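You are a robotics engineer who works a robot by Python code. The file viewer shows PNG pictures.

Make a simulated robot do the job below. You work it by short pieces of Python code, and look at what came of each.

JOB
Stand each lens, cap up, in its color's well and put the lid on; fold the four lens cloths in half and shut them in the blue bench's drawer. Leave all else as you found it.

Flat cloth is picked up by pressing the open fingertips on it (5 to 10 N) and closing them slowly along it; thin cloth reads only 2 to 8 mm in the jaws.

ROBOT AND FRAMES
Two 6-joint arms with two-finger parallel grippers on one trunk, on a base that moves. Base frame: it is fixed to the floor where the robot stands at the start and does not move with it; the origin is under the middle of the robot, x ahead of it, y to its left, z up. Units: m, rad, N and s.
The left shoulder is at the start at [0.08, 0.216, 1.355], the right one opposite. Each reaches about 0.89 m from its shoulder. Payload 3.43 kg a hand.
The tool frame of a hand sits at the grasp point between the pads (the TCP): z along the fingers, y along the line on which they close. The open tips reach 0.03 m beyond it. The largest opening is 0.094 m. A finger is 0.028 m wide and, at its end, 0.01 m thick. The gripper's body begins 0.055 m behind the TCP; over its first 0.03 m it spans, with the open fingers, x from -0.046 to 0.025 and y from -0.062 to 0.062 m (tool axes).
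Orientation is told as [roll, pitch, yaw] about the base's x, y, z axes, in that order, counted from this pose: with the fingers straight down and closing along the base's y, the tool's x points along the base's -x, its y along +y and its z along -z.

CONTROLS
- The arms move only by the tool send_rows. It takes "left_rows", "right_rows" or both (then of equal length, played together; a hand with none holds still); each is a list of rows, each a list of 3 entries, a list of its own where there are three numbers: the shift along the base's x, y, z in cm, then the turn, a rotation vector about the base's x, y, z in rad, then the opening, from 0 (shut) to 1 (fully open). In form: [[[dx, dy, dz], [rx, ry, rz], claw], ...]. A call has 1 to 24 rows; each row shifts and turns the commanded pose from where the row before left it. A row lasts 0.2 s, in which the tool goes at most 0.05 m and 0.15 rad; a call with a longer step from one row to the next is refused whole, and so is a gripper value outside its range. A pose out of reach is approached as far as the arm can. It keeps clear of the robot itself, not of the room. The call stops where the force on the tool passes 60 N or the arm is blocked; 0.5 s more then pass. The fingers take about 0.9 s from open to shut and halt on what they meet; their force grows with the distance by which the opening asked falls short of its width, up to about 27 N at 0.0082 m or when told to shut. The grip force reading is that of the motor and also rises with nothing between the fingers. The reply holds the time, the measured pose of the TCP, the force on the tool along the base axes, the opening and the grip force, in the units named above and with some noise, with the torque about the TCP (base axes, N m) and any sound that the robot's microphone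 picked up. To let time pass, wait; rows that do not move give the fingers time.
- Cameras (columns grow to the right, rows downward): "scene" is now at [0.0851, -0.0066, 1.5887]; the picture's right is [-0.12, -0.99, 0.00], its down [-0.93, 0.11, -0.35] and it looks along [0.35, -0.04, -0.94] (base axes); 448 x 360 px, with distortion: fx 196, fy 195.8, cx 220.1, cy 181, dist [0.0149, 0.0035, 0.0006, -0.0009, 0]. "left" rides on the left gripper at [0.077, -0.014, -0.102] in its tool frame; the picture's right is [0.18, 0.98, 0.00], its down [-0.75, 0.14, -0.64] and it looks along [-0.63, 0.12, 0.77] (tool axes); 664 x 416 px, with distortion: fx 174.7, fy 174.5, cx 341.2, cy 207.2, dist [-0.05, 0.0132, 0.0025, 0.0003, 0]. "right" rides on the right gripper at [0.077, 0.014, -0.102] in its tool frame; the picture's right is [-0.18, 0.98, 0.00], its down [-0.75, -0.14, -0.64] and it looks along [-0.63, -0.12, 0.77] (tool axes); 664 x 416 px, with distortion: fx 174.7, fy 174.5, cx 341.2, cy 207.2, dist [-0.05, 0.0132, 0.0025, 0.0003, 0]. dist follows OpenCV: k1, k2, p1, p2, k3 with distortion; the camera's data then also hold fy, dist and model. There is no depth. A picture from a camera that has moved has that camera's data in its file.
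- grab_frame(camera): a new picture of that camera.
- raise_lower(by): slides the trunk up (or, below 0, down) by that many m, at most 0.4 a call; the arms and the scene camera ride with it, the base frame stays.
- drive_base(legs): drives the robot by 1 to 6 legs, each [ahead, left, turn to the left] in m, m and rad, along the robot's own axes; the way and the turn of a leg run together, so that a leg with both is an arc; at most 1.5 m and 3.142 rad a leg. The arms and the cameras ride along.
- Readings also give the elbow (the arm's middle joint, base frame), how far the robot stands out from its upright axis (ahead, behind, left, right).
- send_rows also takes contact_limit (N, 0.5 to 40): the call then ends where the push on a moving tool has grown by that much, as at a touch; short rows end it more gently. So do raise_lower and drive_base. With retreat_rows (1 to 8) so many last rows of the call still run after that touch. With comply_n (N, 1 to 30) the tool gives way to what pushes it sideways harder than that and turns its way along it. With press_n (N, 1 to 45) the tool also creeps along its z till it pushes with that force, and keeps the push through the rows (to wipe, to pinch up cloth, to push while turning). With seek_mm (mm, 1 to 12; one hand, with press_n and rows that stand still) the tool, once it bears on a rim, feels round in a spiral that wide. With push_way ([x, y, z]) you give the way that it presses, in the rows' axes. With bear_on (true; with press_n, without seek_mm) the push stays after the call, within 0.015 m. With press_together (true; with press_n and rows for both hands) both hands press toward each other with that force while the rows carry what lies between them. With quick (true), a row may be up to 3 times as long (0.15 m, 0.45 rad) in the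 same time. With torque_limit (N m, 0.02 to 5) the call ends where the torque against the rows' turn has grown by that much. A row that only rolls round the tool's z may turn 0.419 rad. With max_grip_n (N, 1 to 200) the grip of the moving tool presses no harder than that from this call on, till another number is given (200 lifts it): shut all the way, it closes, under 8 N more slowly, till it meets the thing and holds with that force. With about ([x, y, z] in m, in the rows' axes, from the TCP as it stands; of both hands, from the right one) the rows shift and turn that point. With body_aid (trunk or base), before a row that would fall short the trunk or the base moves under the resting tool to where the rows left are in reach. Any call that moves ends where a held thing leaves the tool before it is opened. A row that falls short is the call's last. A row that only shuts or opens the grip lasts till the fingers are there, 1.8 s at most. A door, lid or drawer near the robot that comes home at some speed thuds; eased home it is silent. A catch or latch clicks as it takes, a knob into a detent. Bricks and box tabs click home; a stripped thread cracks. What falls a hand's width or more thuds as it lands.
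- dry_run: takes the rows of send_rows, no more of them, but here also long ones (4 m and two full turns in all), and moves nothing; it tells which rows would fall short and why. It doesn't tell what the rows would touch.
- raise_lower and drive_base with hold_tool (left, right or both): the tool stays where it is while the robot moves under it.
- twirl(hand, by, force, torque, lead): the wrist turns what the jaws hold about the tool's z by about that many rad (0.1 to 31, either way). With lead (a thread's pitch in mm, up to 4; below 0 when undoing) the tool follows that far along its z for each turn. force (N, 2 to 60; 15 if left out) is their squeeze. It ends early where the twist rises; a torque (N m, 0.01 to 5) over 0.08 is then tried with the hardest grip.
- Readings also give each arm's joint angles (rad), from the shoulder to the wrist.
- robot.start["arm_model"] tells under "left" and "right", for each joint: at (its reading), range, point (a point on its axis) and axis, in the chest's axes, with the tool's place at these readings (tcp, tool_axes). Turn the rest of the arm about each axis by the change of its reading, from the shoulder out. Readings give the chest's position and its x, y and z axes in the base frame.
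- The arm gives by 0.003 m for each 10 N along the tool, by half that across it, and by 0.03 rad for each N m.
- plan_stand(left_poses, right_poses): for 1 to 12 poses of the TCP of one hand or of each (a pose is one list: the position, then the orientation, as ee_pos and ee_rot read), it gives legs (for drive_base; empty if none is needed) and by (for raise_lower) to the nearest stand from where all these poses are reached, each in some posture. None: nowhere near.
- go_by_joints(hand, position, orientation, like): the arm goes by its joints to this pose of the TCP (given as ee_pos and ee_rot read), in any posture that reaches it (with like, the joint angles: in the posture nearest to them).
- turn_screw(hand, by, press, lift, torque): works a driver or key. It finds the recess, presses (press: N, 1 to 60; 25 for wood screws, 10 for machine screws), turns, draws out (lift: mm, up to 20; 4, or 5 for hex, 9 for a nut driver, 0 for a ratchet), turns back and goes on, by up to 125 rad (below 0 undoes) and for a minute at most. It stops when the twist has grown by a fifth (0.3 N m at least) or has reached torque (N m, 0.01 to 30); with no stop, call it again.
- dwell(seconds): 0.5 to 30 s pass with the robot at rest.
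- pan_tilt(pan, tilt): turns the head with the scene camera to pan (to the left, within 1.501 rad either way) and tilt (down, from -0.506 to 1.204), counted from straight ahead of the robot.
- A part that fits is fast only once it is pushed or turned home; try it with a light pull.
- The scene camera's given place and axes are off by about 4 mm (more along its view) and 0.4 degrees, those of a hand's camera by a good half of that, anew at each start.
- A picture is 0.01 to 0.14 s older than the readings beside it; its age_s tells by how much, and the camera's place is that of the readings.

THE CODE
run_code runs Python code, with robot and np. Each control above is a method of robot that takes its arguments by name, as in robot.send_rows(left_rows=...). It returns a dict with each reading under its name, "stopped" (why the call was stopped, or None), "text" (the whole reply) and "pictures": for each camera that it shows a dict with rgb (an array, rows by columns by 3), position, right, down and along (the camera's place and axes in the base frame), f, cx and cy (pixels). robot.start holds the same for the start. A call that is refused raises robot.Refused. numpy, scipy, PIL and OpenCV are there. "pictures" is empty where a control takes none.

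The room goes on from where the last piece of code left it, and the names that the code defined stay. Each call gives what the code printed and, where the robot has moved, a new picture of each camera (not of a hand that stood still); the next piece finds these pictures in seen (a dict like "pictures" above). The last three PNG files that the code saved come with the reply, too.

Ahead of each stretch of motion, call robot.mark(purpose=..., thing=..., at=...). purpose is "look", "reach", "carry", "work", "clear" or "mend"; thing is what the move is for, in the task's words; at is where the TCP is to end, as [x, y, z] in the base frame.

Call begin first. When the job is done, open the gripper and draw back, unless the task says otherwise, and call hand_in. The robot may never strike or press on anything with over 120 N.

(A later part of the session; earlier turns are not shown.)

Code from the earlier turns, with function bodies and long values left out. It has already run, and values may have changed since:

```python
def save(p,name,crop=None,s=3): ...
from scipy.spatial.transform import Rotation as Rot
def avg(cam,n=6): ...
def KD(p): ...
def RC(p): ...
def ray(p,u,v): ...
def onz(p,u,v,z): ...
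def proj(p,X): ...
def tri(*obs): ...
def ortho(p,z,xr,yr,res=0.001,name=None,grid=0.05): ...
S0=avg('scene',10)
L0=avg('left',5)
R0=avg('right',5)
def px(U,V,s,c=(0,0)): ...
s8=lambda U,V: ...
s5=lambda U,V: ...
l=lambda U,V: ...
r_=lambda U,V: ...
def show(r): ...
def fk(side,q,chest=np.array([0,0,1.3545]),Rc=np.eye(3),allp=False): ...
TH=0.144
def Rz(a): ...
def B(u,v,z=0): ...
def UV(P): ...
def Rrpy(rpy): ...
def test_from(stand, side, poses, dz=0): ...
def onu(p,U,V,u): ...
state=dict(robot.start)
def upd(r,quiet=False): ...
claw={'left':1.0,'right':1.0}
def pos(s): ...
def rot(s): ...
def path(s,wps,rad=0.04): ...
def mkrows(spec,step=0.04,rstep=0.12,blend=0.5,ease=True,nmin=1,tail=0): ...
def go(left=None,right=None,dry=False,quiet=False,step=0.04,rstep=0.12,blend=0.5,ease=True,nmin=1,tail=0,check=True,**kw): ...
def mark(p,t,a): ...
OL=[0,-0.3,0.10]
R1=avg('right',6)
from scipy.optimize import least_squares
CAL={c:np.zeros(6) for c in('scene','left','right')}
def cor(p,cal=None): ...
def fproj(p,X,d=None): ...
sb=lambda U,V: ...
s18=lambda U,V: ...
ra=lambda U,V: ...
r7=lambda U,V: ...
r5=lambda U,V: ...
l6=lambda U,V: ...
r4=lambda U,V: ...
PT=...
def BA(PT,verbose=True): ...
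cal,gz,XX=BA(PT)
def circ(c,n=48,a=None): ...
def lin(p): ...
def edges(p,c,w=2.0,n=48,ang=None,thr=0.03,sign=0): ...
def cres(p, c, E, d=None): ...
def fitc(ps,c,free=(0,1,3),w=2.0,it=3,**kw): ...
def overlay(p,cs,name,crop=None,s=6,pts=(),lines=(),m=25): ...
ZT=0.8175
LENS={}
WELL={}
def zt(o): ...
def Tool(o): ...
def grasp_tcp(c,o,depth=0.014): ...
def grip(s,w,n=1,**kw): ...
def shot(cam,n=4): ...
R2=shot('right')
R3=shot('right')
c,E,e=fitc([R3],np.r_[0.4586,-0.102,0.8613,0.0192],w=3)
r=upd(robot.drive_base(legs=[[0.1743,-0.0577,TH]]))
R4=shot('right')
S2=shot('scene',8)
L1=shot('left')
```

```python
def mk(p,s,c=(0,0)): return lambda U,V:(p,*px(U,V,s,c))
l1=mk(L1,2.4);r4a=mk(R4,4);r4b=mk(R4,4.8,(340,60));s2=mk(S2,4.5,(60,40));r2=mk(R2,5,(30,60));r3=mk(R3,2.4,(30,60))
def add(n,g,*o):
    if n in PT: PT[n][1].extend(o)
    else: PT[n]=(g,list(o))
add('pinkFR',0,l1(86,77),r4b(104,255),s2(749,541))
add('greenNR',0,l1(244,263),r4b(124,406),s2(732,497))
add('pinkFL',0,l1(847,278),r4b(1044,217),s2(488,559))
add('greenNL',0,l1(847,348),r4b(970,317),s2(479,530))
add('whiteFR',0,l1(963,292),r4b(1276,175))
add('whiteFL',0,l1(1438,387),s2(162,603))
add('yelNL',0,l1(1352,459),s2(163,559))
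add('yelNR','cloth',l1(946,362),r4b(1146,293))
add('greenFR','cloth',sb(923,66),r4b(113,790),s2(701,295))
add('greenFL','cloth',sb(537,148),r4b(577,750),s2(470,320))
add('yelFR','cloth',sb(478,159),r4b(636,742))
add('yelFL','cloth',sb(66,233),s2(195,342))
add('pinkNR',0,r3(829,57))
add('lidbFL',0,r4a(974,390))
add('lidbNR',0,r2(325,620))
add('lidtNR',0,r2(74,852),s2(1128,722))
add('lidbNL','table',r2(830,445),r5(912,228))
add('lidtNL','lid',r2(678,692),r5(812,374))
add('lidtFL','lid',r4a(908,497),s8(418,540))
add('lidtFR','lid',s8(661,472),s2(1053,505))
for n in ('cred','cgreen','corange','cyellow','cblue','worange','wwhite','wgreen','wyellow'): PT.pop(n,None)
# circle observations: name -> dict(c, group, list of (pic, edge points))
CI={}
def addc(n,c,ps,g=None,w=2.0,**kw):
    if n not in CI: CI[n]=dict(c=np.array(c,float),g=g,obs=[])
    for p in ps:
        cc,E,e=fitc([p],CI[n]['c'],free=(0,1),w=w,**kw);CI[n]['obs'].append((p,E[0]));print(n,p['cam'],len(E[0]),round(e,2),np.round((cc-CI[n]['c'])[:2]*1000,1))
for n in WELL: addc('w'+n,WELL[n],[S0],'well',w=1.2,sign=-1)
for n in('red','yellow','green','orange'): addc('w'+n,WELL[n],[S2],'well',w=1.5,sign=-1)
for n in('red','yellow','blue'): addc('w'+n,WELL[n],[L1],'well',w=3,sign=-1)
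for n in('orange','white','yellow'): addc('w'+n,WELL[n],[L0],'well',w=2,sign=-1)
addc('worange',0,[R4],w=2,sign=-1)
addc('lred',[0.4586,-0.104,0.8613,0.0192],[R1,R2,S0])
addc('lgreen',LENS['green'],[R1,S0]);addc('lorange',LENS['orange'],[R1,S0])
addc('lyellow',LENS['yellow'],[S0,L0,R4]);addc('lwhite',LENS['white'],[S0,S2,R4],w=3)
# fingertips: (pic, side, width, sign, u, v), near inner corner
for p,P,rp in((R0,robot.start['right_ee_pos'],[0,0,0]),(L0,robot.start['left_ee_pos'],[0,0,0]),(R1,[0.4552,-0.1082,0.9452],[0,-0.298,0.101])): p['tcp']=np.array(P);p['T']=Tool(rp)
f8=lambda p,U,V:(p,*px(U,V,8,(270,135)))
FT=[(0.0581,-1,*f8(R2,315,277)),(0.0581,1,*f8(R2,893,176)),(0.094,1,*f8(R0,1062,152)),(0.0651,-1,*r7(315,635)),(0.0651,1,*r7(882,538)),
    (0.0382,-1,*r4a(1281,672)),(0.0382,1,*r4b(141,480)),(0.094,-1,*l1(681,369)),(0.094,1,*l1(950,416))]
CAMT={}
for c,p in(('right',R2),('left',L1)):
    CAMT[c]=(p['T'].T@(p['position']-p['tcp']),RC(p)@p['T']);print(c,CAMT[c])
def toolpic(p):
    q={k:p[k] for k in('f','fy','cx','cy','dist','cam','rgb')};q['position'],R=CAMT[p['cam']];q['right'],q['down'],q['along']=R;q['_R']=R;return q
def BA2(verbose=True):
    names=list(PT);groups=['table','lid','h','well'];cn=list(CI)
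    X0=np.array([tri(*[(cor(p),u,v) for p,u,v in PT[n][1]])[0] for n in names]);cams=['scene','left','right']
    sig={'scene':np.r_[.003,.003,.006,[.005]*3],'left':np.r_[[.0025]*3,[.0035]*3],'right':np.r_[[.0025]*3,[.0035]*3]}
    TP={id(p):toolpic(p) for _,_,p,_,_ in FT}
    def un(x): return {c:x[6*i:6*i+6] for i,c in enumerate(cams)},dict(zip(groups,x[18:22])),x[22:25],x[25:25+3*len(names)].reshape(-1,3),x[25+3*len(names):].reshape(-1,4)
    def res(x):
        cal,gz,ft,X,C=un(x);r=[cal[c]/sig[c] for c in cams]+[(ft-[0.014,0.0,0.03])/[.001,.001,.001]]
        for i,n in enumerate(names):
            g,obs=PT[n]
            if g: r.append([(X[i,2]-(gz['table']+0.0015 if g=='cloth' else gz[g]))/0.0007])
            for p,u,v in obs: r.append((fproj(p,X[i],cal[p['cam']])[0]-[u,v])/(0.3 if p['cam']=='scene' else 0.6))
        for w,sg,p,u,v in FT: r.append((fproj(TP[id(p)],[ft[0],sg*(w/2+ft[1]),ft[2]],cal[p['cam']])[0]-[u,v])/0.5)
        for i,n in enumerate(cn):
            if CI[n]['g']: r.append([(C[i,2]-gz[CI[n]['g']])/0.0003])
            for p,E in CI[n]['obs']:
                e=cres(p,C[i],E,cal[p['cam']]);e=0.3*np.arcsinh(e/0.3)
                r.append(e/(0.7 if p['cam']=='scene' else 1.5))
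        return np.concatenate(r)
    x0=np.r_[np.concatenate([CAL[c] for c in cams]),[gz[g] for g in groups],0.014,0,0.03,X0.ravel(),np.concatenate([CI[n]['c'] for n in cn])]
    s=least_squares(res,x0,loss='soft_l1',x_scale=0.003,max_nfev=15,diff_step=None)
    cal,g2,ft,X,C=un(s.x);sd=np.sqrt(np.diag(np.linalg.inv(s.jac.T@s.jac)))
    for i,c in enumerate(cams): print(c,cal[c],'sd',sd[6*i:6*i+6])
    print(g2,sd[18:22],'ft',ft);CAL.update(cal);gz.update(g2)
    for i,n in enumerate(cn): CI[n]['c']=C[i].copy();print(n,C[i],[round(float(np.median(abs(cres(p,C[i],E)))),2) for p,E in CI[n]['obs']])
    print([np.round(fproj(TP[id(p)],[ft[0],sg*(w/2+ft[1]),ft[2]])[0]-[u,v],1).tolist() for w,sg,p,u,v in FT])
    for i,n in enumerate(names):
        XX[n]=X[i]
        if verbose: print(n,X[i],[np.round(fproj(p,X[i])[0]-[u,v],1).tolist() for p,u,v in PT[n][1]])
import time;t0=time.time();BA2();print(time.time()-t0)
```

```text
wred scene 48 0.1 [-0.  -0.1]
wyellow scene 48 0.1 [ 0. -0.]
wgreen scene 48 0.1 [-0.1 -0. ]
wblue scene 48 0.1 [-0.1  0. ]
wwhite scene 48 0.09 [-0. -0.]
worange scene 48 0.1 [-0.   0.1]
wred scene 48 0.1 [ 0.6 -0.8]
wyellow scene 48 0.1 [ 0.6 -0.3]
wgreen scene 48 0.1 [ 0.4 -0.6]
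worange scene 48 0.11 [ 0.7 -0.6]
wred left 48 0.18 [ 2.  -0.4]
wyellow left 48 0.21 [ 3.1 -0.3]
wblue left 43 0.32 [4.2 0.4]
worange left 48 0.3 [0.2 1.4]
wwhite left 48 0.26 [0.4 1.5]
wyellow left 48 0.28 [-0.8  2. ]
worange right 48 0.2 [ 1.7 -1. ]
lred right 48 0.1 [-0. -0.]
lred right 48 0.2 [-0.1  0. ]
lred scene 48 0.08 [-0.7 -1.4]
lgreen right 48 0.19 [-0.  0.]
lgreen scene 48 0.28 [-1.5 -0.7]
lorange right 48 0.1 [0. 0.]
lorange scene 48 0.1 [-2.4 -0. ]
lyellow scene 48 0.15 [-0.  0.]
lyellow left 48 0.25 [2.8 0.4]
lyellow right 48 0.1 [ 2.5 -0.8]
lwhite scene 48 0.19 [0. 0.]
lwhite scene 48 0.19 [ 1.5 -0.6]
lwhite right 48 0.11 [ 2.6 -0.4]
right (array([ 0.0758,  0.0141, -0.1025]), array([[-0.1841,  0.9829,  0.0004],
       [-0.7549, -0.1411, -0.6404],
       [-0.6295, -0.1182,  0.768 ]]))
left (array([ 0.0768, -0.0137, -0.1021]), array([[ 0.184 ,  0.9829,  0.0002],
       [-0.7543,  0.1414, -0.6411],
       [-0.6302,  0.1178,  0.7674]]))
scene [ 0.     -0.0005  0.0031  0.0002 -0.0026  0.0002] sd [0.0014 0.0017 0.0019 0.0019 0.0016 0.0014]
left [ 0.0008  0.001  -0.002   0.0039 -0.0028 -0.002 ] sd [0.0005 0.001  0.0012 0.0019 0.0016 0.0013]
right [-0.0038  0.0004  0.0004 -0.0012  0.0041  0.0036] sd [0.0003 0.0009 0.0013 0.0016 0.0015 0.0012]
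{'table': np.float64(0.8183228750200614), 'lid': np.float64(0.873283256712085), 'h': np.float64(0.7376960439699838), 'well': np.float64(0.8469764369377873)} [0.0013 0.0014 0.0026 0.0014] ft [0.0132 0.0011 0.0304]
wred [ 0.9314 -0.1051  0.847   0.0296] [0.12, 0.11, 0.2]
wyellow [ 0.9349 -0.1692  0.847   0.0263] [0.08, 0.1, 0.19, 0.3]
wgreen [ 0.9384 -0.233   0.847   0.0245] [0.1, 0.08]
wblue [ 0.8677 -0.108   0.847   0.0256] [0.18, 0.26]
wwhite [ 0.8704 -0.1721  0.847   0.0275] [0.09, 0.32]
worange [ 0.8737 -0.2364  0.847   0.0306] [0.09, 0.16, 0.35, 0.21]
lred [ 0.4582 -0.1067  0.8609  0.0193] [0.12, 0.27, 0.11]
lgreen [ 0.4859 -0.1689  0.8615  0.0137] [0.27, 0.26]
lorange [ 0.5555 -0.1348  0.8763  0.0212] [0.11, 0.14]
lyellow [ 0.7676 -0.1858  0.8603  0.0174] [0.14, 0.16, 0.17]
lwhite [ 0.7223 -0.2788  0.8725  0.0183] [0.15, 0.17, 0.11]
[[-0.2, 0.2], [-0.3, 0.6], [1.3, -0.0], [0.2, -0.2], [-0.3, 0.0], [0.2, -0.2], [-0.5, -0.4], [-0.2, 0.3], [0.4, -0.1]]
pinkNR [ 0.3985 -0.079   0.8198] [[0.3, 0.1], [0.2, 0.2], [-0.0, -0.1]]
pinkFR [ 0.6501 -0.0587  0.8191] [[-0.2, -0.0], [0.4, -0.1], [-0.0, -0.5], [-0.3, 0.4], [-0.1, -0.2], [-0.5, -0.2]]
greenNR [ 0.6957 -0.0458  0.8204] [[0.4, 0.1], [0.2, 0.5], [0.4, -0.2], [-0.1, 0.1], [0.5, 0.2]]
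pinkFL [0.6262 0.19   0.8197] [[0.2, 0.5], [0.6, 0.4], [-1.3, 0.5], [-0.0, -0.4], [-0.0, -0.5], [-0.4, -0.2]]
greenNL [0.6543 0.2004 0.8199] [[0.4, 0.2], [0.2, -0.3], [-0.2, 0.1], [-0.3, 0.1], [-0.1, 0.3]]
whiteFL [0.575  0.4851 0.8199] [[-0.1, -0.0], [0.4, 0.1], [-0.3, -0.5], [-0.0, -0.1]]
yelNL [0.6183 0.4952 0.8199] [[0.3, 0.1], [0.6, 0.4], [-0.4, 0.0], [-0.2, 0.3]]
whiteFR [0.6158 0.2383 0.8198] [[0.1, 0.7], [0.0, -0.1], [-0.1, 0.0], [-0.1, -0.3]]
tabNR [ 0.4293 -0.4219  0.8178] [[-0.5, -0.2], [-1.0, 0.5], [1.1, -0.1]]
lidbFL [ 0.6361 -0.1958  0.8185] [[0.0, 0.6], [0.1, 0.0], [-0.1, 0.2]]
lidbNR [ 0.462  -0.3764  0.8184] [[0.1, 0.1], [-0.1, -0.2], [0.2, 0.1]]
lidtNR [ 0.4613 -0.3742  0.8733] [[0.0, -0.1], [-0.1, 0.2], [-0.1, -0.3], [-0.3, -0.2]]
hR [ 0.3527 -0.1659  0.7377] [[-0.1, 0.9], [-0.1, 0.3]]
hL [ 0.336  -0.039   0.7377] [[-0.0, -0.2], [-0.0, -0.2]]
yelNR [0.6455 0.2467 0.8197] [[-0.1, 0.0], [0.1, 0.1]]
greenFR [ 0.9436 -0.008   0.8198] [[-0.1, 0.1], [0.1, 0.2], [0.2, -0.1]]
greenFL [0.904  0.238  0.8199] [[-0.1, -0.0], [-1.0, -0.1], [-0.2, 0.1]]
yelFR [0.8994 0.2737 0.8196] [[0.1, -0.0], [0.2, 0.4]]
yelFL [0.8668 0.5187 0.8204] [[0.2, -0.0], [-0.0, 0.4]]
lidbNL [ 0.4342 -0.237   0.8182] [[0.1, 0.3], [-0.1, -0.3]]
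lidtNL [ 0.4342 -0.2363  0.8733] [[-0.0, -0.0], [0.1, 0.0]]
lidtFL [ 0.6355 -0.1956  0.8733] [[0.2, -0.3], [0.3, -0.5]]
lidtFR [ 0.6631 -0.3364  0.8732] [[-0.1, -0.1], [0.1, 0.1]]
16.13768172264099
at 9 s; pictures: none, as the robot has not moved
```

```python
ZT=0.8183;ZW=0.847
# regular grid for the wells
names=['red','yellow','green','blue','white','orange'];ij=np.array([[.5,1],[.5,0],[.5,-1],[-.5,1],[-.5,0],[-.5,-1]])
def gridfit(W):
    f=lambda x:np.array(x[:2])+(ij*x[3])@Rz(x[2])[:2,:2].T
    s=least_squares(lambda x:(f(x)-W).ravel(),[0.9,-0.17,0.05,0.064]);print('grid',s.x,s.fun*1000);return s.x,f(s.x)
TG,Wf=gridfit(np.array([CI['w'+n]['c'][:2] for n in names]))
for n,w in zip(names,Wf): WELL[n]=np.r_[w,ZW,CI['w'+n]['c'][3]]
c,E,e=fitc([R3],np.r_[0.459,-0.104,0.8609,0.0193],free=(0,1),w=2);print(c,e)
def inhand(p,c):
    o=p['T'].T@(np.r_[c[:2],ZT]-p['tcp']);return o
hold=inhand(R3,c);print('bottom in tool',hold)
hold[1]=0
def tcp_for(W,zb,o,hold): return np.r_[W[:2],zb]-Tool(o)@hold
Og=Rot.from_matrix(R3['T']@np.diag([-1,1,-1.])).as_euler('xyz');print(Og)
H=tcp_for(WELL['red'],ZW+0.008,Og,hold);print(H)
go(right=[(H+[-0.03,0,0.035],Og),(H,Og)],tail=1)
R5=shot('right');L2=shot('left');S3=shot('scene')
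b=R5['tcp']+R5['T']@hold;print('bottom',b)
for p in(R5,L2):
  for n in('red','yellow','blue'):
    cc,E,e=fitc([p],WELL[n],free=(0,1),sign=-1,w=2.5);print(p['cam'],n,(cc-WELL[n])[:2]*1000,len(E[0]),e)
overlay(R5,[WELL['red'],WELL['blue'],WELL['yellow'],np.r_[b,0.0193],np.r_[b+[0,0,0.0426],0.0193]],'a.png')
overlay(L2,[WELL['red'],WELL['blue'],WELL['yellow'],np.r_[b,0.0193],np.r_[b+[0,0,0.0426],0.0193]],'b.png')
```

```text
grid [ 0.9028 -0.1706  0.0499  0.0642] [ 0.2042  0.2184 -0.1054  0.1779 -0.3948 -0.1714 -0.1795 -0.0947  0.2811
 -0.1292  0.1945 -0.001 ]
[ 0.4591 -0.1041  0.8609  0.0193] 0.3667923961272971
bottom in tool [ 0.0085 -0.0006  0.059 ]
[-0.003 -0.305  0.101]
[ 0.9221 -0.1057  0.9138]
t 11.3 stopped: None
  * right joints allow a turn about the tool's z of: [2.793, -3.142]
   left [0.6671 0.1897 0.9041] uv [0.6874 0.092 ] rot [0.0, 0.0, 0.138] F [-0.3, -0.9, 0.2] w 0.094 g 0.1
   right [ 0.922  -0.1059  0.914 ] uv [ 0.8973 -0.2371] rot [0.0, -0.305, 0.106] F [0.1, 1.6, -1.4] w 0.0382 g 15.6
bottom [ 0.9315 -0.1049  0.8552]
right red [ 0.5402 -0.4833] 32 0.3822901513496324
right yellow [-0.1853 -0.6075] 48 0.31173150630375035
right blue [-0.8022 -2.5151] 28 0.30939162563777317
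left red [-0.6811  0.3961] 36 0.26799297765597596
left yellow [0.1641 0.3971] 48 0.20319046338240587
left blue [-0.1721 -0.2638] 48 0.1732582519904304
a.png crop (229, 1, 399, 227) s 4.867256637168142
b.png crop (13, 191, 166, 317) s 7.189542483660131
at 11 s; pictures: scene, right, a.png, b.png
```

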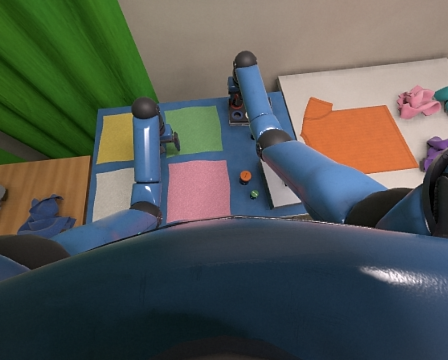

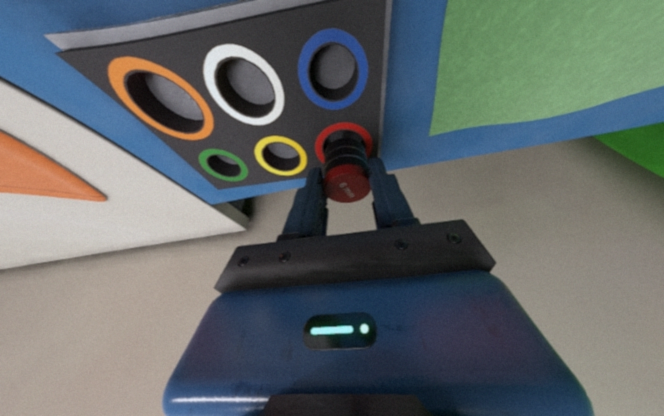

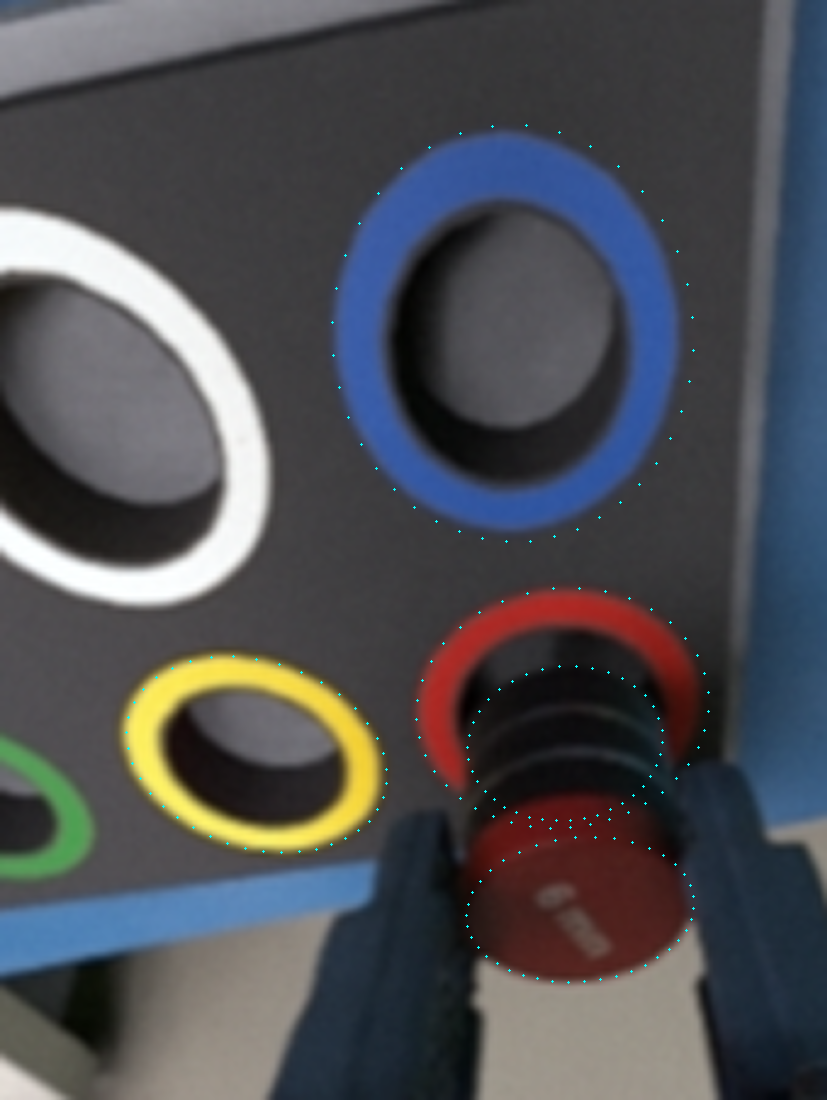

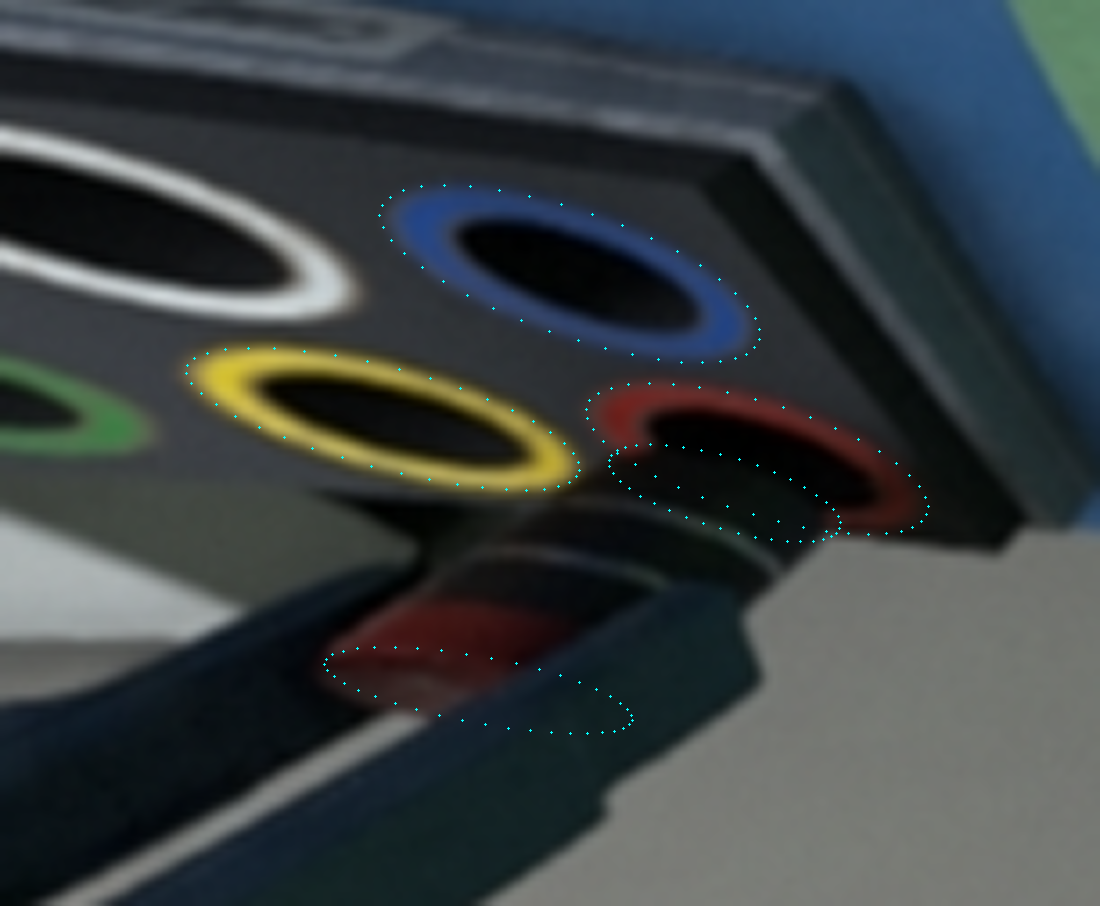

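```python
W5={}
for n,r0 in(('yellow',.0263),('green',.0235),('blue',.0243),('white',.027),('orange',.030),('red',.029)):
    c0=np.r_[WELL[n][:3]+[0,-0.0007,0],r0]
    ang=np.linspace(np.pi-1.9,np.pi+1.7,40) if n=='red' else None
    c,E,e=fitc([R5],c0,w=4,it=4,sign=-1,ang=ang);ci,E2,e2=fitc([R5],np.r_[c[:3],c[3]-0.008],w=3,it=4,sign=1,ang=ang);W5[n]=(c,ci)
    print(n,c,round(e,2),'inner',ci,round(e2,2),'d',(c-WELL[n])[:2]*1000)
g,Wf5=gridfit(np.array([W5[n][0][:2] for n in names]))
for n in('blue','yellow'):
    c,E,e=fitc([R5,L2],W5[n][0],free=(0,1,2,3),sign=-1,w=3);print(n,c,e)
overlay(R5,[W5[n][1] for n in names]+[np.r_[W5[n][1][:2],0.822,W5[n][1][3]-0.001] for n in names],'a.png',(30,0,420,220),4)
```

```text
yellow [ 0.9342 -0.1698  0.847   0.0258] 0.1 inner [ 0.9337 -0.1695  0.847   0.0189] 0.1 d [-0.6894 -0.757 ]
green [ 0.9376 -0.2338  0.847   0.0234] 0.1 inner [ 0.9372 -0.2334  0.847   0.0158] 0.13 d [-0.4898 -0.6283]
blue [ 0.8667 -0.109   0.847   0.0242] 0.1 inner [ 0.8663 -0.1087  0.847   0.0174] 0.22 d [-0.7313 -0.9192]
white [ 0.8702 -0.1732  0.847   0.0268] 0.1 inner [ 0.87   -0.1731  0.847   0.0203] 0.15 d [-0.4429 -0.9511]
orange [ 0.8736 -0.2373  0.847   0.0298] 0.1 inner [ 0.8732 -0.237   0.847   0.0232] 0.19 d [-0.2648 -0.9487]
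red [ 0.9306 -0.1056  0.847   0.0283] 0.1 inner [ 0.9301 -0.1054  0.847   0.0209] 0.19 d [-0.9993 -0.7804]
grid [ 0.9022 -0.1715  0.0537  0.0642] [ 0.1147 -0.0215  0.0417  0.0446  0.079   0.0055 -0.0637 -0.1195 -0.1153
  0.0019 -0.0565  0.089 ]
blue [ 0.867  -0.109   0.8464  0.0243] 0.18886025276203672
yellow [ 0.9347 -0.17    0.8465  0.0259] 0.11250806643589958
a.png crop (30, 0, 420, 220) s 4
at 11 s; pictures: a.png
```

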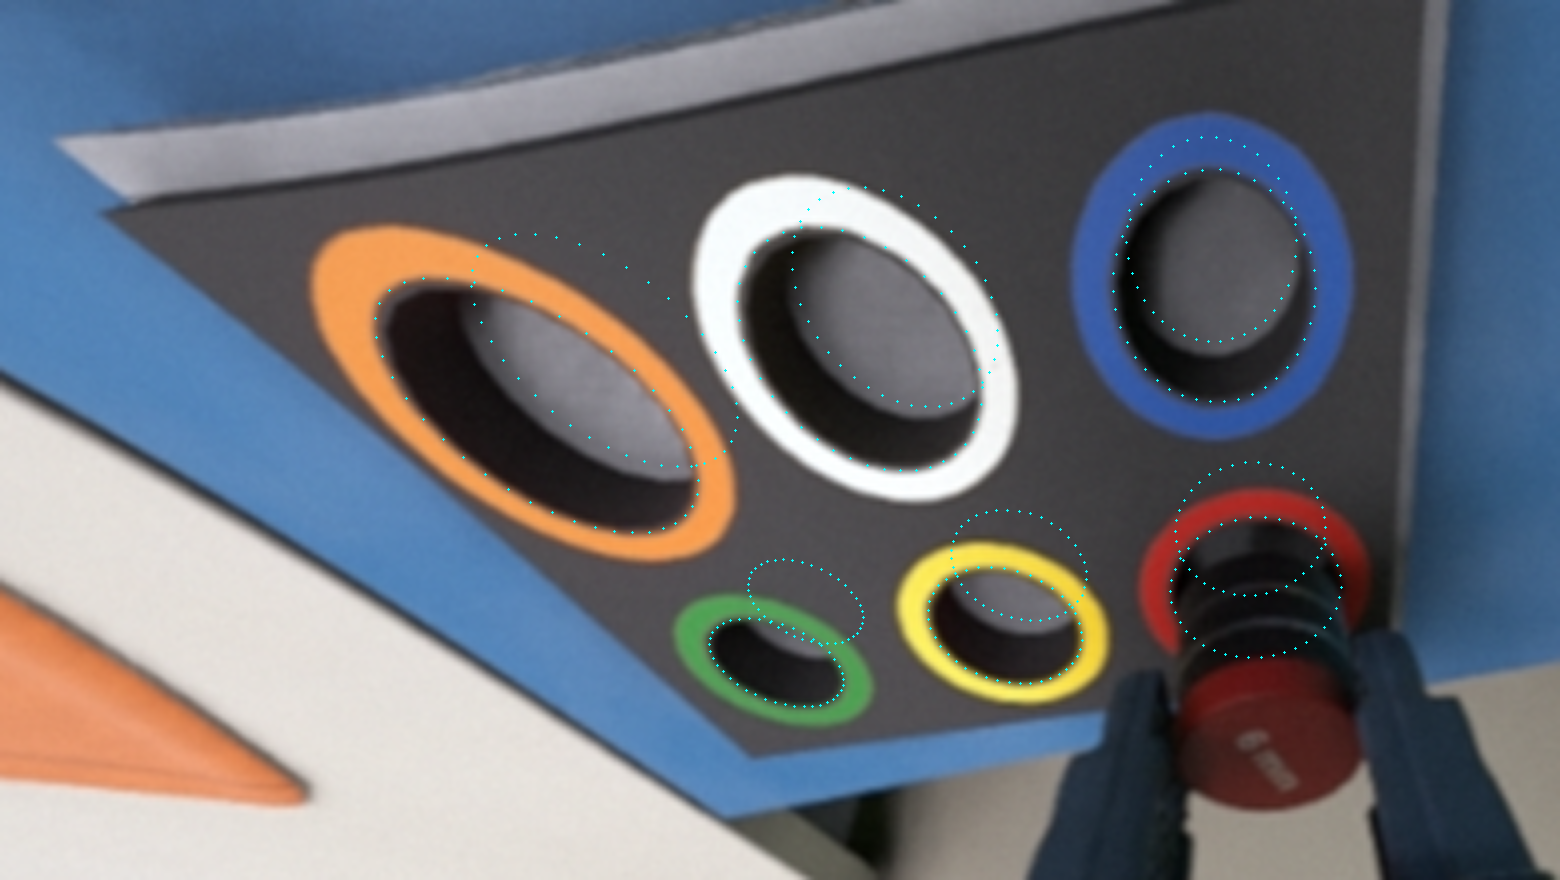

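```python
ZW=0.8466;ZF=0.8245
for n,w in zip(names,Wf5): WELL[n]=np.r_[w+[0.0002,0],ZW,W5[n][0][3]]
T1=tcp_for(WELL['red'],ZW+0.002,Og,hold);T2=tcp_for(WELL['red'],ZF-0.001,Og,hold)
mark('carry','red lens',T2)
r=go(right=[(T1,Og),(T2,Og)],step=0.01,blend=0.1,contact_limit=6,tail=0)
print('bottom',pos('right')+Tool(rot('right'))@hold)
```

```text
t 13.0 stopped: None
  * right joints allow a turn about the tool's z of: [2.793, -3.142]
   left [0.6667 0.1896 0.9044] uv [0.687 0.092] rot [0.0, 0.0, 0.138] F [-0.2, -0.3, 0.4] w 0.094 g 0.0
   right [ 0.9217 -0.106   0.8852] uv [ 0.8969 -0.2372] rot [-0.009, -0.309, 0.1] F [1.9, -0.5, 3.5] w 0.0382 g 15.3
bottom [ 0.9315 -0.1055  0.8264]
at 13 s; pictures: scene, right
```

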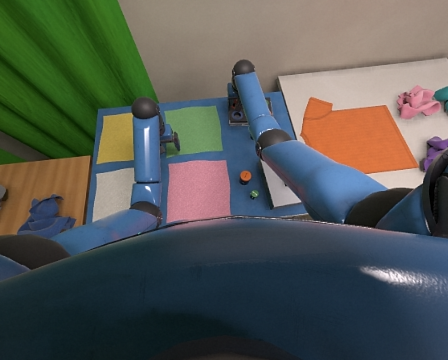

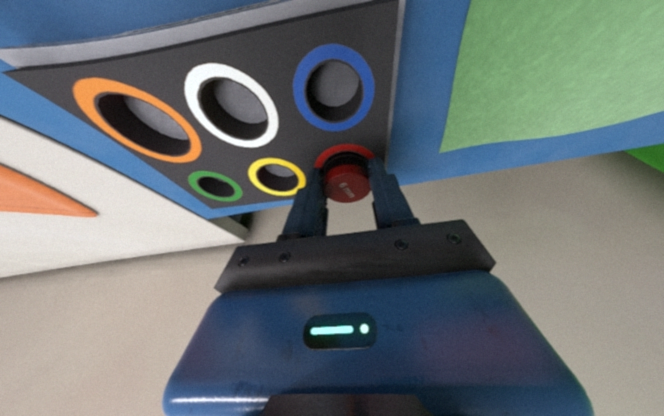

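```python
ZF=0.826
for n in('green','orange','yellow','white'): LENS[n]=CI['l'+n]['c'].copy()
c,E,e=fitc([R4],np.r_[0.798,-0.278,0.866,0.0155],w=2);print('blue',c,e)
c,E,e=fitc([R4,L0],c,free=(0,1,2,3),w=2);print('blue',c,e);LENS['blue']=c
def release_and_reach(prev,n,w0,zc=0.935,depth=0.015,o=OL):
    P=pos('right');mark('clear',prev+' lens',P+[0,0,0.04])
    grip('right',w0+0.014)
    G=grasp_tcp(LENS[n],o,depth);w=2*LENS[n][3]+0.02
    mark('reach',n+' lens',G)
    zc=max(zc,G[2]+0.045)
    go(right=[(np.r_[P[:2],zc],o),(np.r_[G[:2],zc],o,w),(G,o,w)],step=0.035)
    print('err',pos('right')-G)
    p=shot('right');c,E,e=fitc([p],LENS[n],free=(0,1),w=3);print(n,c,e,'shift',(c-LENS[n])[:2]*1000)
    overlay(p,[c,np.r_[c[:2],ZT,c[3]]],'a.png',(270,110,430,245),6)
    return p
Rp=release_and_reach('red','yellow',0.0382)
```

```text
blue [ 0.7983 -0.2805  0.866   0.0156] 0.41004782388207583
blue [ 0.7986 -0.2803  0.866   0.0155] 0.3528307340014364
t 14.1 stopped: None
  * right joints allow a turn about the tool's z of: [2.793, -3.142]
   left [0.6673 0.1898 0.904 ] uv [0.6876 0.0921] rot [0.0, 0.0, 0.138] F [-0.5, -0.4, 0.5] w 0.094 g 0.0
   right [ 0.922  -0.1058  0.8846] uv [ 0.8973 -0.237 ] rot [-0.009, -0.307, 0.1] F [0.5, 0.4, -1.1] w 0.0523 g 0.0
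t 16.6 stopped: None
  * right joints allow a turn about the tool's z of: [2.967, -2.967]
   left [0.6672 0.1897 0.9041] uv [0.6875 0.092 ] rot [0.0, 0.0, 0.138] F [-0.3, -0.6, 0.5] w 0.094 g 0.1
   right [ 0.7606 -0.1875  0.8717] uv [ 0.7258 -0.2947] rot [0.003, -0.295, 0.096] F [2.2, 0.2, -1.9] w 0.0554 g 0.1
err [-0.0002 -0.001  -0.0022]
yellow [ 0.7687 -0.1867  0.8603  0.0174] 0.39616948306432814 shift [ 1.0834 -0.8694]
a.png crop (270, 110, 430, 245) s 6
at 17 s; pictures: scene, right, a.png
```

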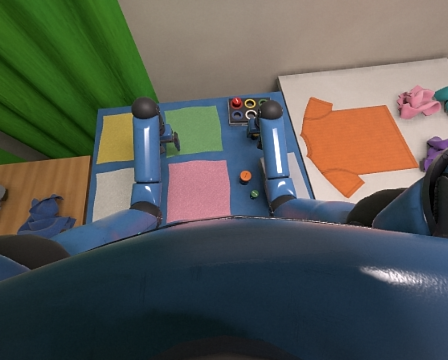

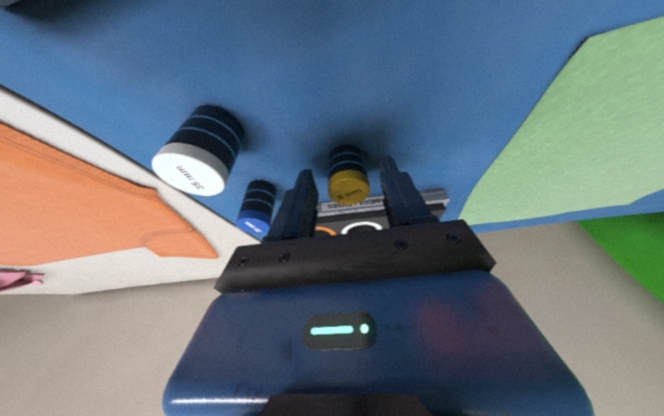

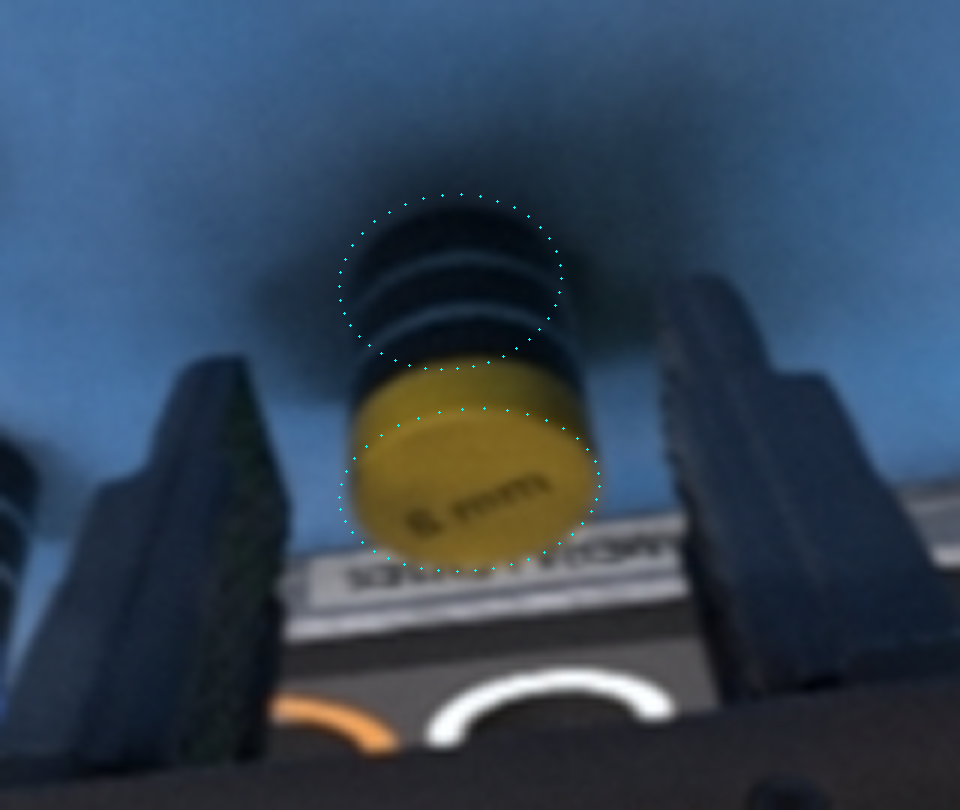

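```python
cmd={s:(pos(s),rot(s)) for s in('left','right')}
def path(s,wps,rad=0.04):
    Ps=[cmd[s][0]];Rs=[cmd[s][1]];Cs=[claw[s]]
    for w in wps:
        P=w[0];R=w[1] if len(w)>1 else None;c=w[2] if len(w)>2 else None
        Ps.append(Ps[-1] if P is None else np.array(P,float))
        Rs.append(Rs[-1] if R is None else (np.array(R) if np.ndim(R)==2 else Rrpy(R)))
        Cs.append(Cs[-1] if c is None else min(1,c/0.094))
    return np.array(Ps),Rs,np.array(Cs)
def sync(*ss):
    for s in ss or('left','right'): cmd[s]=(pos(s),rot(s))
def send(rows,quiet=False,**kw):
    r=robot.send_rows(**rows,**kw);upd(r,quiet and not r['stopped'])
    for k,v in rows.items():
        s=k[:-5];claw[s]=v[-1][2];P,R=cmd[s]
        for a in v: P=P+np.array(a[0])/100;R=Rot.from_rotvec(a[1]).as_matrix()@R
        cmd[s]=(P,R)
        if r['stopped'] or any(a in kw for a in('press_n','comply_n','about')): sync(s)
    return r
def go(left=None,right=None,dry=False,quiet=False,step=0.04,rstep=0.12,blend=0.5,ease=True,nmin=1,tail=0,check=True,**kw):
    spec={s:w for s,w in(('left',left),('right',right)) if w is not None}
    rows=mkrows(spec,step,rstep,blend,ease,nmin,tail);N=len(next(iter(rows.values())))
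    if dry or check:
        t=robot.dry_run(**{k:v[:24] for k,v in rows.items()})['text']
        if dry: print(N,'rows',t); return rows
        if 'every row is in reach' not in t: raise RuntimeError(t)
    for i in range(0,N,24):
        r=send({k:v[i:i+24] for k,v in rows.items()},quiet or i+24<N,**kw)
        if r['stopped']: break
    return r
def upd(r,quiet=False):
    for k,v in r.items():
        if k not in('pictures','text'): state[k]=v
    if not quiet:
        print('t',r.get('clock'),'stopped:',r.get('stopped'))
        known=('clock','left_','right_','trunk travel','robot x','stands out','chest','head pan','right joints allow','left joints allow')
        for ln in r['text'].split('\n'):
            if not ln.startswith(known): print('  *',ln)
        for s in SHOW:
            print('  ',s,np.array(r[s+'_ee_pos']),'uv',UV(r[s+'_ee_pos'])[:2],'rot',r[s+'_ee_rot'],'F',r[s+'_ft_force'],'w',r[s+'_width'],'g',r[s+'_finger_force'])
    return r
SHOW=['right']
def grab_lens(n,pbefore):
    grip('right',0);w=state['right_width'];p=shot('right')
    c0=LENS[n].copy();c0[3]=w/2+0.0002
    c,E,e=fitc([pbefore],c0,free=(0,1,2),w=3);print('before, r fixed',c,e)
    cb,E,e=fitc([pbefore],c0,free=(0,1,3),w=3);print('before, z fixed',cb,e)
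    c2,E,e=fitc([p],cb,free=(0,1),w=3);print('after',c2,e)
    h=inhand(p,c2);print('hold',h)
    overlay(p,[c2,np.r_[c2[:2],ZT,c2[3]]],'a.png',(290,120,410,240),7)
    return p,c2,h
Rg,cg,hold=grab_lens('yellow',Rp)
for n in('white','blue'):
    c,E,e=fitc([R4,Rp],LENS[n],free=(0,1,2,3),w=3);print(n,c,e,LENS[n]);LENS[n]=c
```

```text
t 18.1 stopped: None
   right [ 0.7602 -0.1868  0.8718] uv [ 0.7255 -0.294 ] rot [0.003, -0.295, 0.096] F [1.0, -0.2, -0.2] w 0.0331 g 15.9
before, r fixed [ 0.7669 -0.1862  0.8612  0.0167] 0.32944113997427704
before, z fixed [ 0.7681 -0.1862  0.8603  0.0169] 0.3294413195729422
after [ 0.7693 -0.1861  0.8603  0.0169] 0.6060921265631117
hold [ 0.0068 -0.0003  0.0538]
a.png crop (290, 120, 410, 240) s 7
white [ 0.7262 -0.2823  0.8696  0.0185] 0.12253849191452365 [ 0.7223 -0.2788  0.8725  0.0183]
blue [ 0.7958 -0.2798  0.8679  0.016 ] 0.42170173987980586 [ 0.7986 -0.2803  0.866   0.0155]
at 18 s; pictures: scene, right, a.png
```

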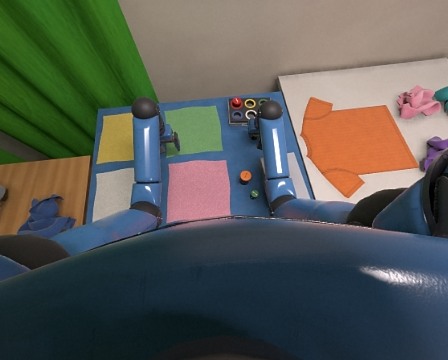

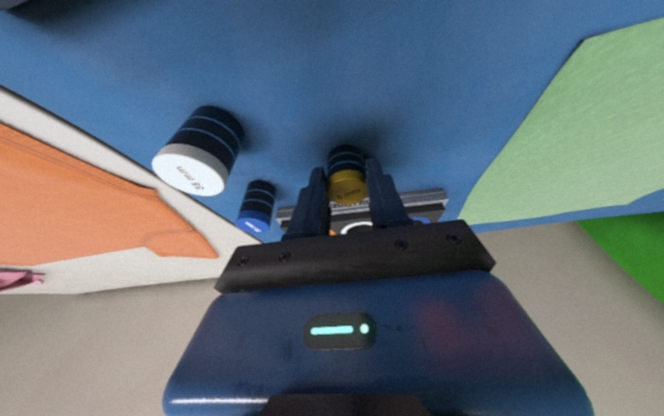

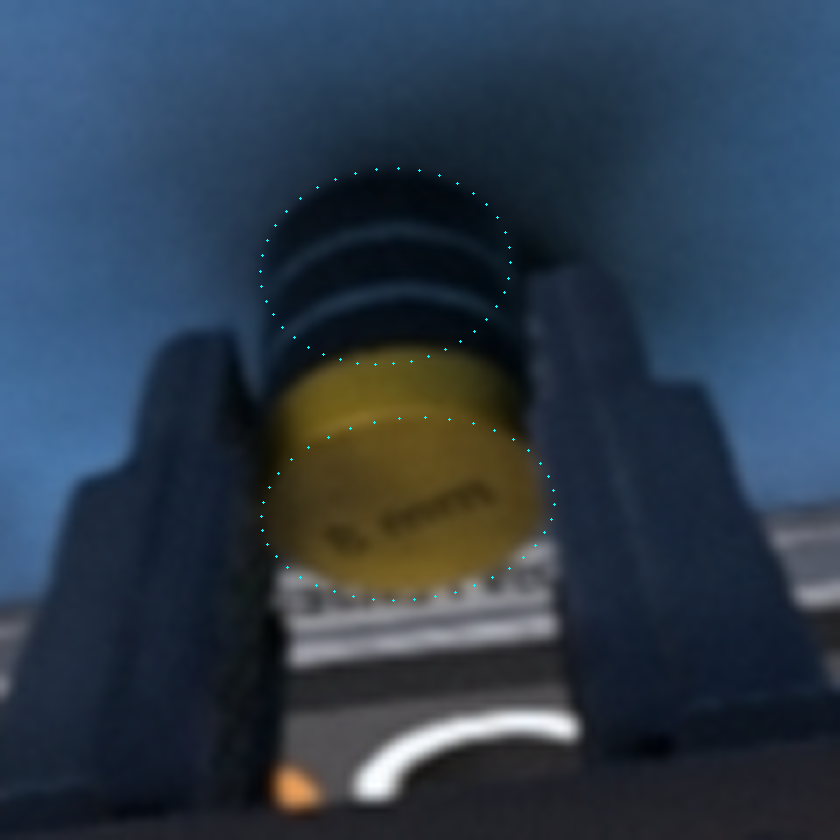

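```python
def rpy_of(p): return Rot.from_matrix(p['T']@np.diag([-1,1,-1.])).as_euler('xyz')
def carry(n,p,c,hold,zb=0.885):
    Og=rpy_of(p);H=tcp_for(WELL[n],ZW+0.006,Og,hold);P=pos('right');dz=zb-ZT
    mark('carry',n+' lens',tcp_for(WELL[n],ZF,Og,hold))
    zc=P[2]+dz
    go(right=[(np.r_[P[:2],zc],Og),(np.r_[H[:2],zc],Og),(H,Og)],step=0.035,tail=1)
    q=shot('right');b=q['tcp']+q['T']@hold
    cc,E,e=fitc([q],WELL[n],free=(0,1),sign=-1,w=2.5,ang=np.linspace(np.pi-1.7,np.pi+1.8,40))
    print('bottom',b,'well fit',cc,len(E[0]),e,'need',(cc[:2]-b[:2])*1000,'model',(WELL[n][:2]-b[:2])*1000)
    hh=c[2]-ZT
    overlay(q,[cc,np.r_[b,c[3]],np.r_[b+[0,0,hh],c[3]]],'b.png',(290,100,410,220),7)
    return Og,cc,b
hold=inhand(Rg,[0.7683,-0.1861]);hold[1]=0
Og,cc,b=carry('yellow',Rg,cg,hold,0.87)
```

```text
t 20.3 stopped: None
   right [ 0.9256 -0.1702  0.9055] uv [ 0.8916 -0.3013] rot [0.003, -0.295, 0.096] F [-0.7, -1.3, -1.7] w 0.0331 g 15.9
bottom [ 0.9337 -0.1693  0.852 ] well fit [ 0.9346 -0.1696  0.8466  0.0258] 40 0.09942315262219367 need [ 0.9317 -0.3178] model [ 0.7185 -0.4711]
b.png crop (290, 100, 410, 220) s 7
at 20 s; pictures: scene, right, b.png
```

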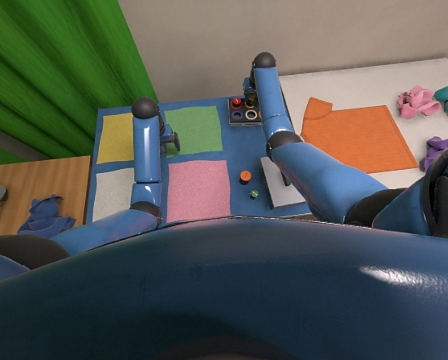

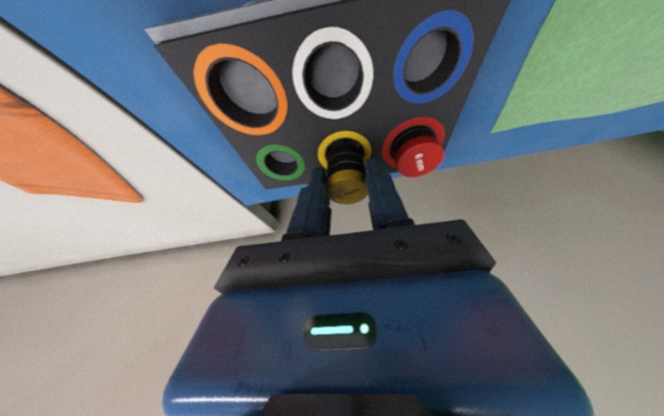

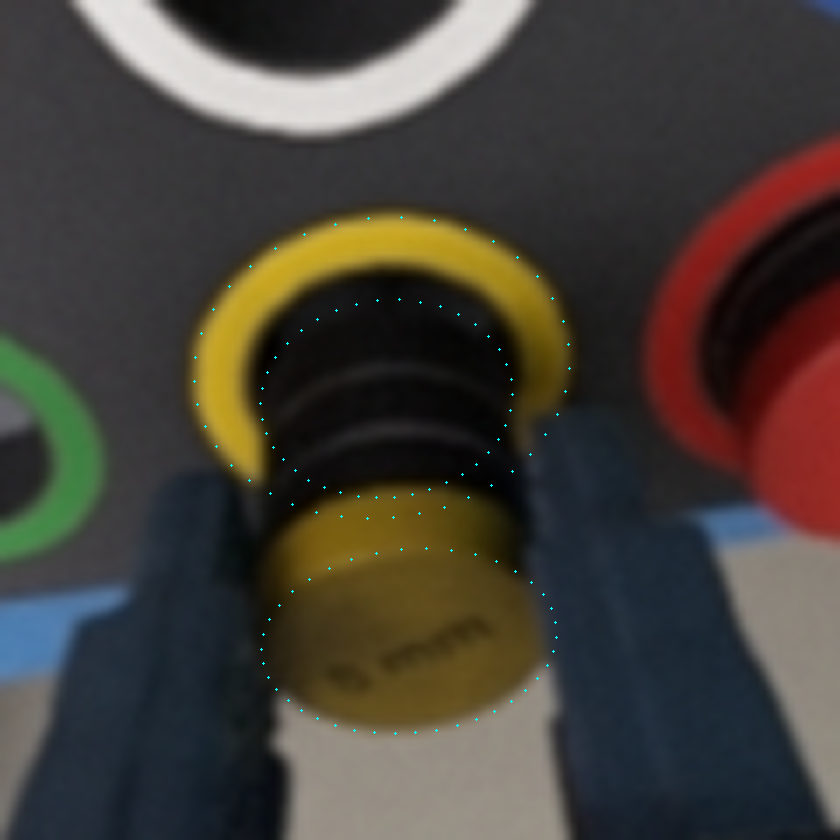

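```python
def insert(n,cc,b):
    d=np.r_[cc[:2]-b[:2],0];P,R=cmd['right']
    r=go(right=[(P+d+[0,0,-0.002],R),(P+d+[0,0,ZF-0.0012-b[2]],R)],step=0.006,blend=0.1,ease=False,contact_limit=6)
    bb=pos('right')+Tool(rot('right'))@hold;print('bottom',bb);return bb
bb=insert('yellow',cc,b)
if bb[2]<0.8285: Rp=release_and_reach('yellow','green',0.0331)
```

```text
t 21.8 stopped: None
   right [ 0.9271 -0.17    0.8809] uv [ 0.8931 -0.3013] rot [0.002, -0.3, 0.098] F [3.7, -1.0, 2.1] w 0.0331 g 15.9
bottom [ 0.9354 -0.1691  0.8274]
t 23.0 stopped: None
   right [ 0.9273 -0.1701  0.8809] uv [ 0.8933 -0.3014] rot [0.0, -0.298, 0.098] F [1.9, -1.7, -0.9] w 0.0472 g 0.1
t 27.0 stopped: None
   right [ 0.4785 -0.1699  0.8741] uv [ 0.4492 -0.2368] rot [0.0, -0.298, 0.098] F [-0.3, 1.1, -2.2] w 0.0472 g 0.1
err [-0.0006 -0.0003 -0.001 ]
green [ 0.4844 -0.1696  0.8615  0.0137] 0.30940125593972717 shift [-1.4836 -0.6488]
a.png crop (270, 110, 430, 245) s 6
at 27 s; pictures: scene, right, a.png
```

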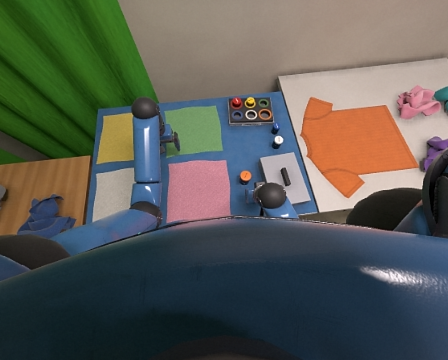

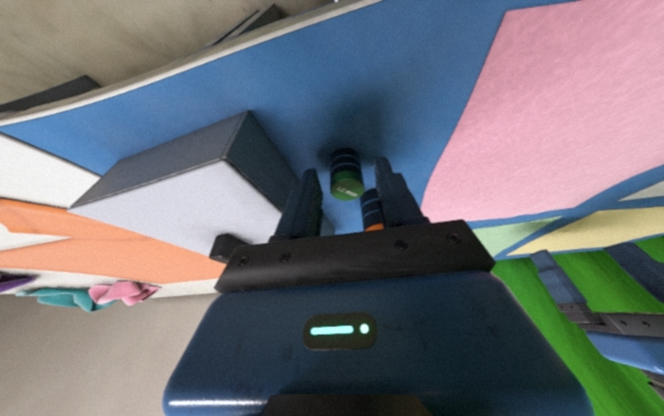

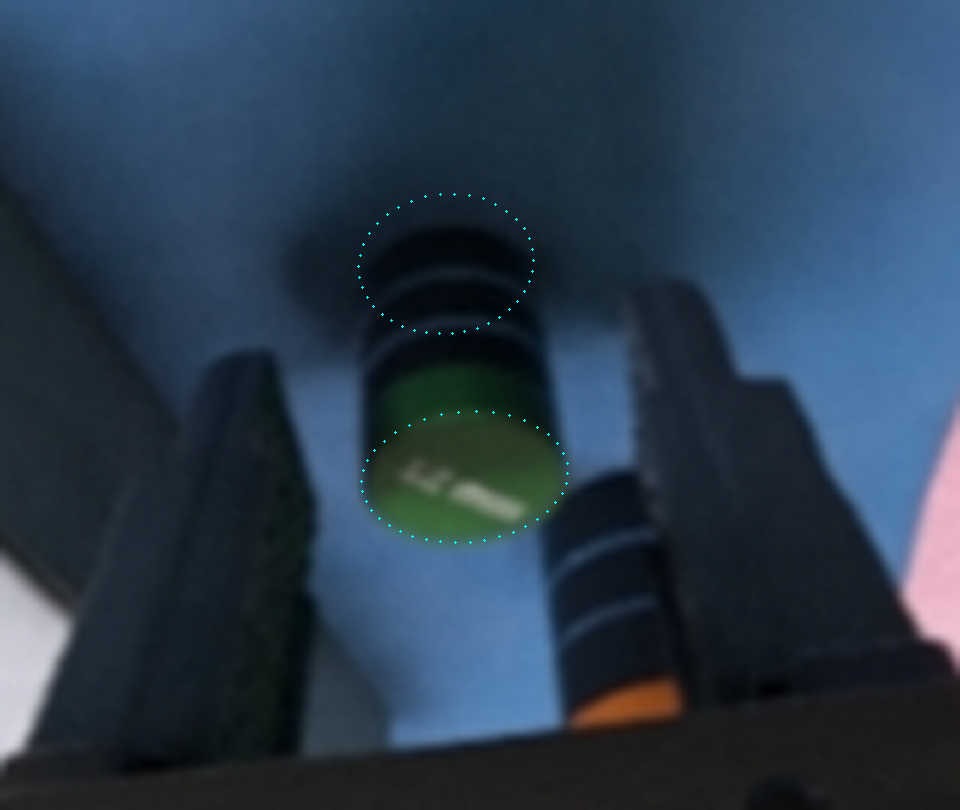

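```python
def fitlens(ps,c,rfix=None):
    c=np.array(c,float)
    for k in range(4):
        ob=[]
        for p in ps:
            ob.append((p,0,edges(p,c,2.5)))
            d=p['position'][:2]-c[:2];a0=np.arctan2(d[1],d[0])
            ob.append((p,1,edges(p,np.r_[c[:2],ZT,c[3]-0.0003],3.0,ang=a0+np.linspace(-1.2,1.2,24),thr=0.008,sign=1)))
        def res(x):
            r=[cres(p,x if k==0 else np.r_[x[:2],ZT,x[3]-0.0003],E) for p,k,E in ob if len(E)]
            return np.concatenate(r+[[(x[3]-rfix)/0.00005]] if rfix else r)
        s=least_squares(res,c,loss='cauchy',f_scale=0.4,x_scale=0.001);c=s.x
    return c,[len(E) for _,_,E in ob],round(float(np.median(abs(s.fun))),2)
print(fitc([R1,Rp],[0.489,-0.1696,0.858,0.0142],free=(0,1,2,3),w=2.5)[0::2])
print(fitlens([Rp],[0.489,-0.1696,0.858,0.0142]))
c,ne,e=fitlens([R1,Rp],[0.489,-0.1696,0.858,0.0142]);print(c,ne,e)
print('orange',fitlens([R1],LENS['orange']),'white',fitlens([R4,Rg],LENS['white']),'blue',fitlens([R4,Rg],LENS['blue']))
overlay(Rp,[c,np.r_[c[:2],ZT,c[3]]],'a.png',(290,120,410,240),7)
print(pos('right')+0.03*zt(rot('right')))
```

```text
(array([ 0.4876, -0.1696,  0.8592,  0.0141]), 0.27761714317497005)
(array([ 0.4908, -0.1695,  0.8562,  0.0148]), [47, 24], 0.22)
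[ 0.4903 -0.1701  0.8567  0.0144] [48, 24, 48, 24] 0.35
orange (array([ 0.5584, -0.1354,  0.8743,  0.0214]), [48, 24], 0.11) white (array([ 0.7257, -0.2815,  0.8701,  0.0183]), [48, 24, 48, 24], 0.2) blue (array([ 0.8008, -0.282 ,  0.8647,  0.0159]), [47, 24, 48, 24], 0.39)
a.png crop (290, 120, 410, 240) s 7
[ 0.4873 -0.169   0.8454]
at 27 s; pictures: a.png
```

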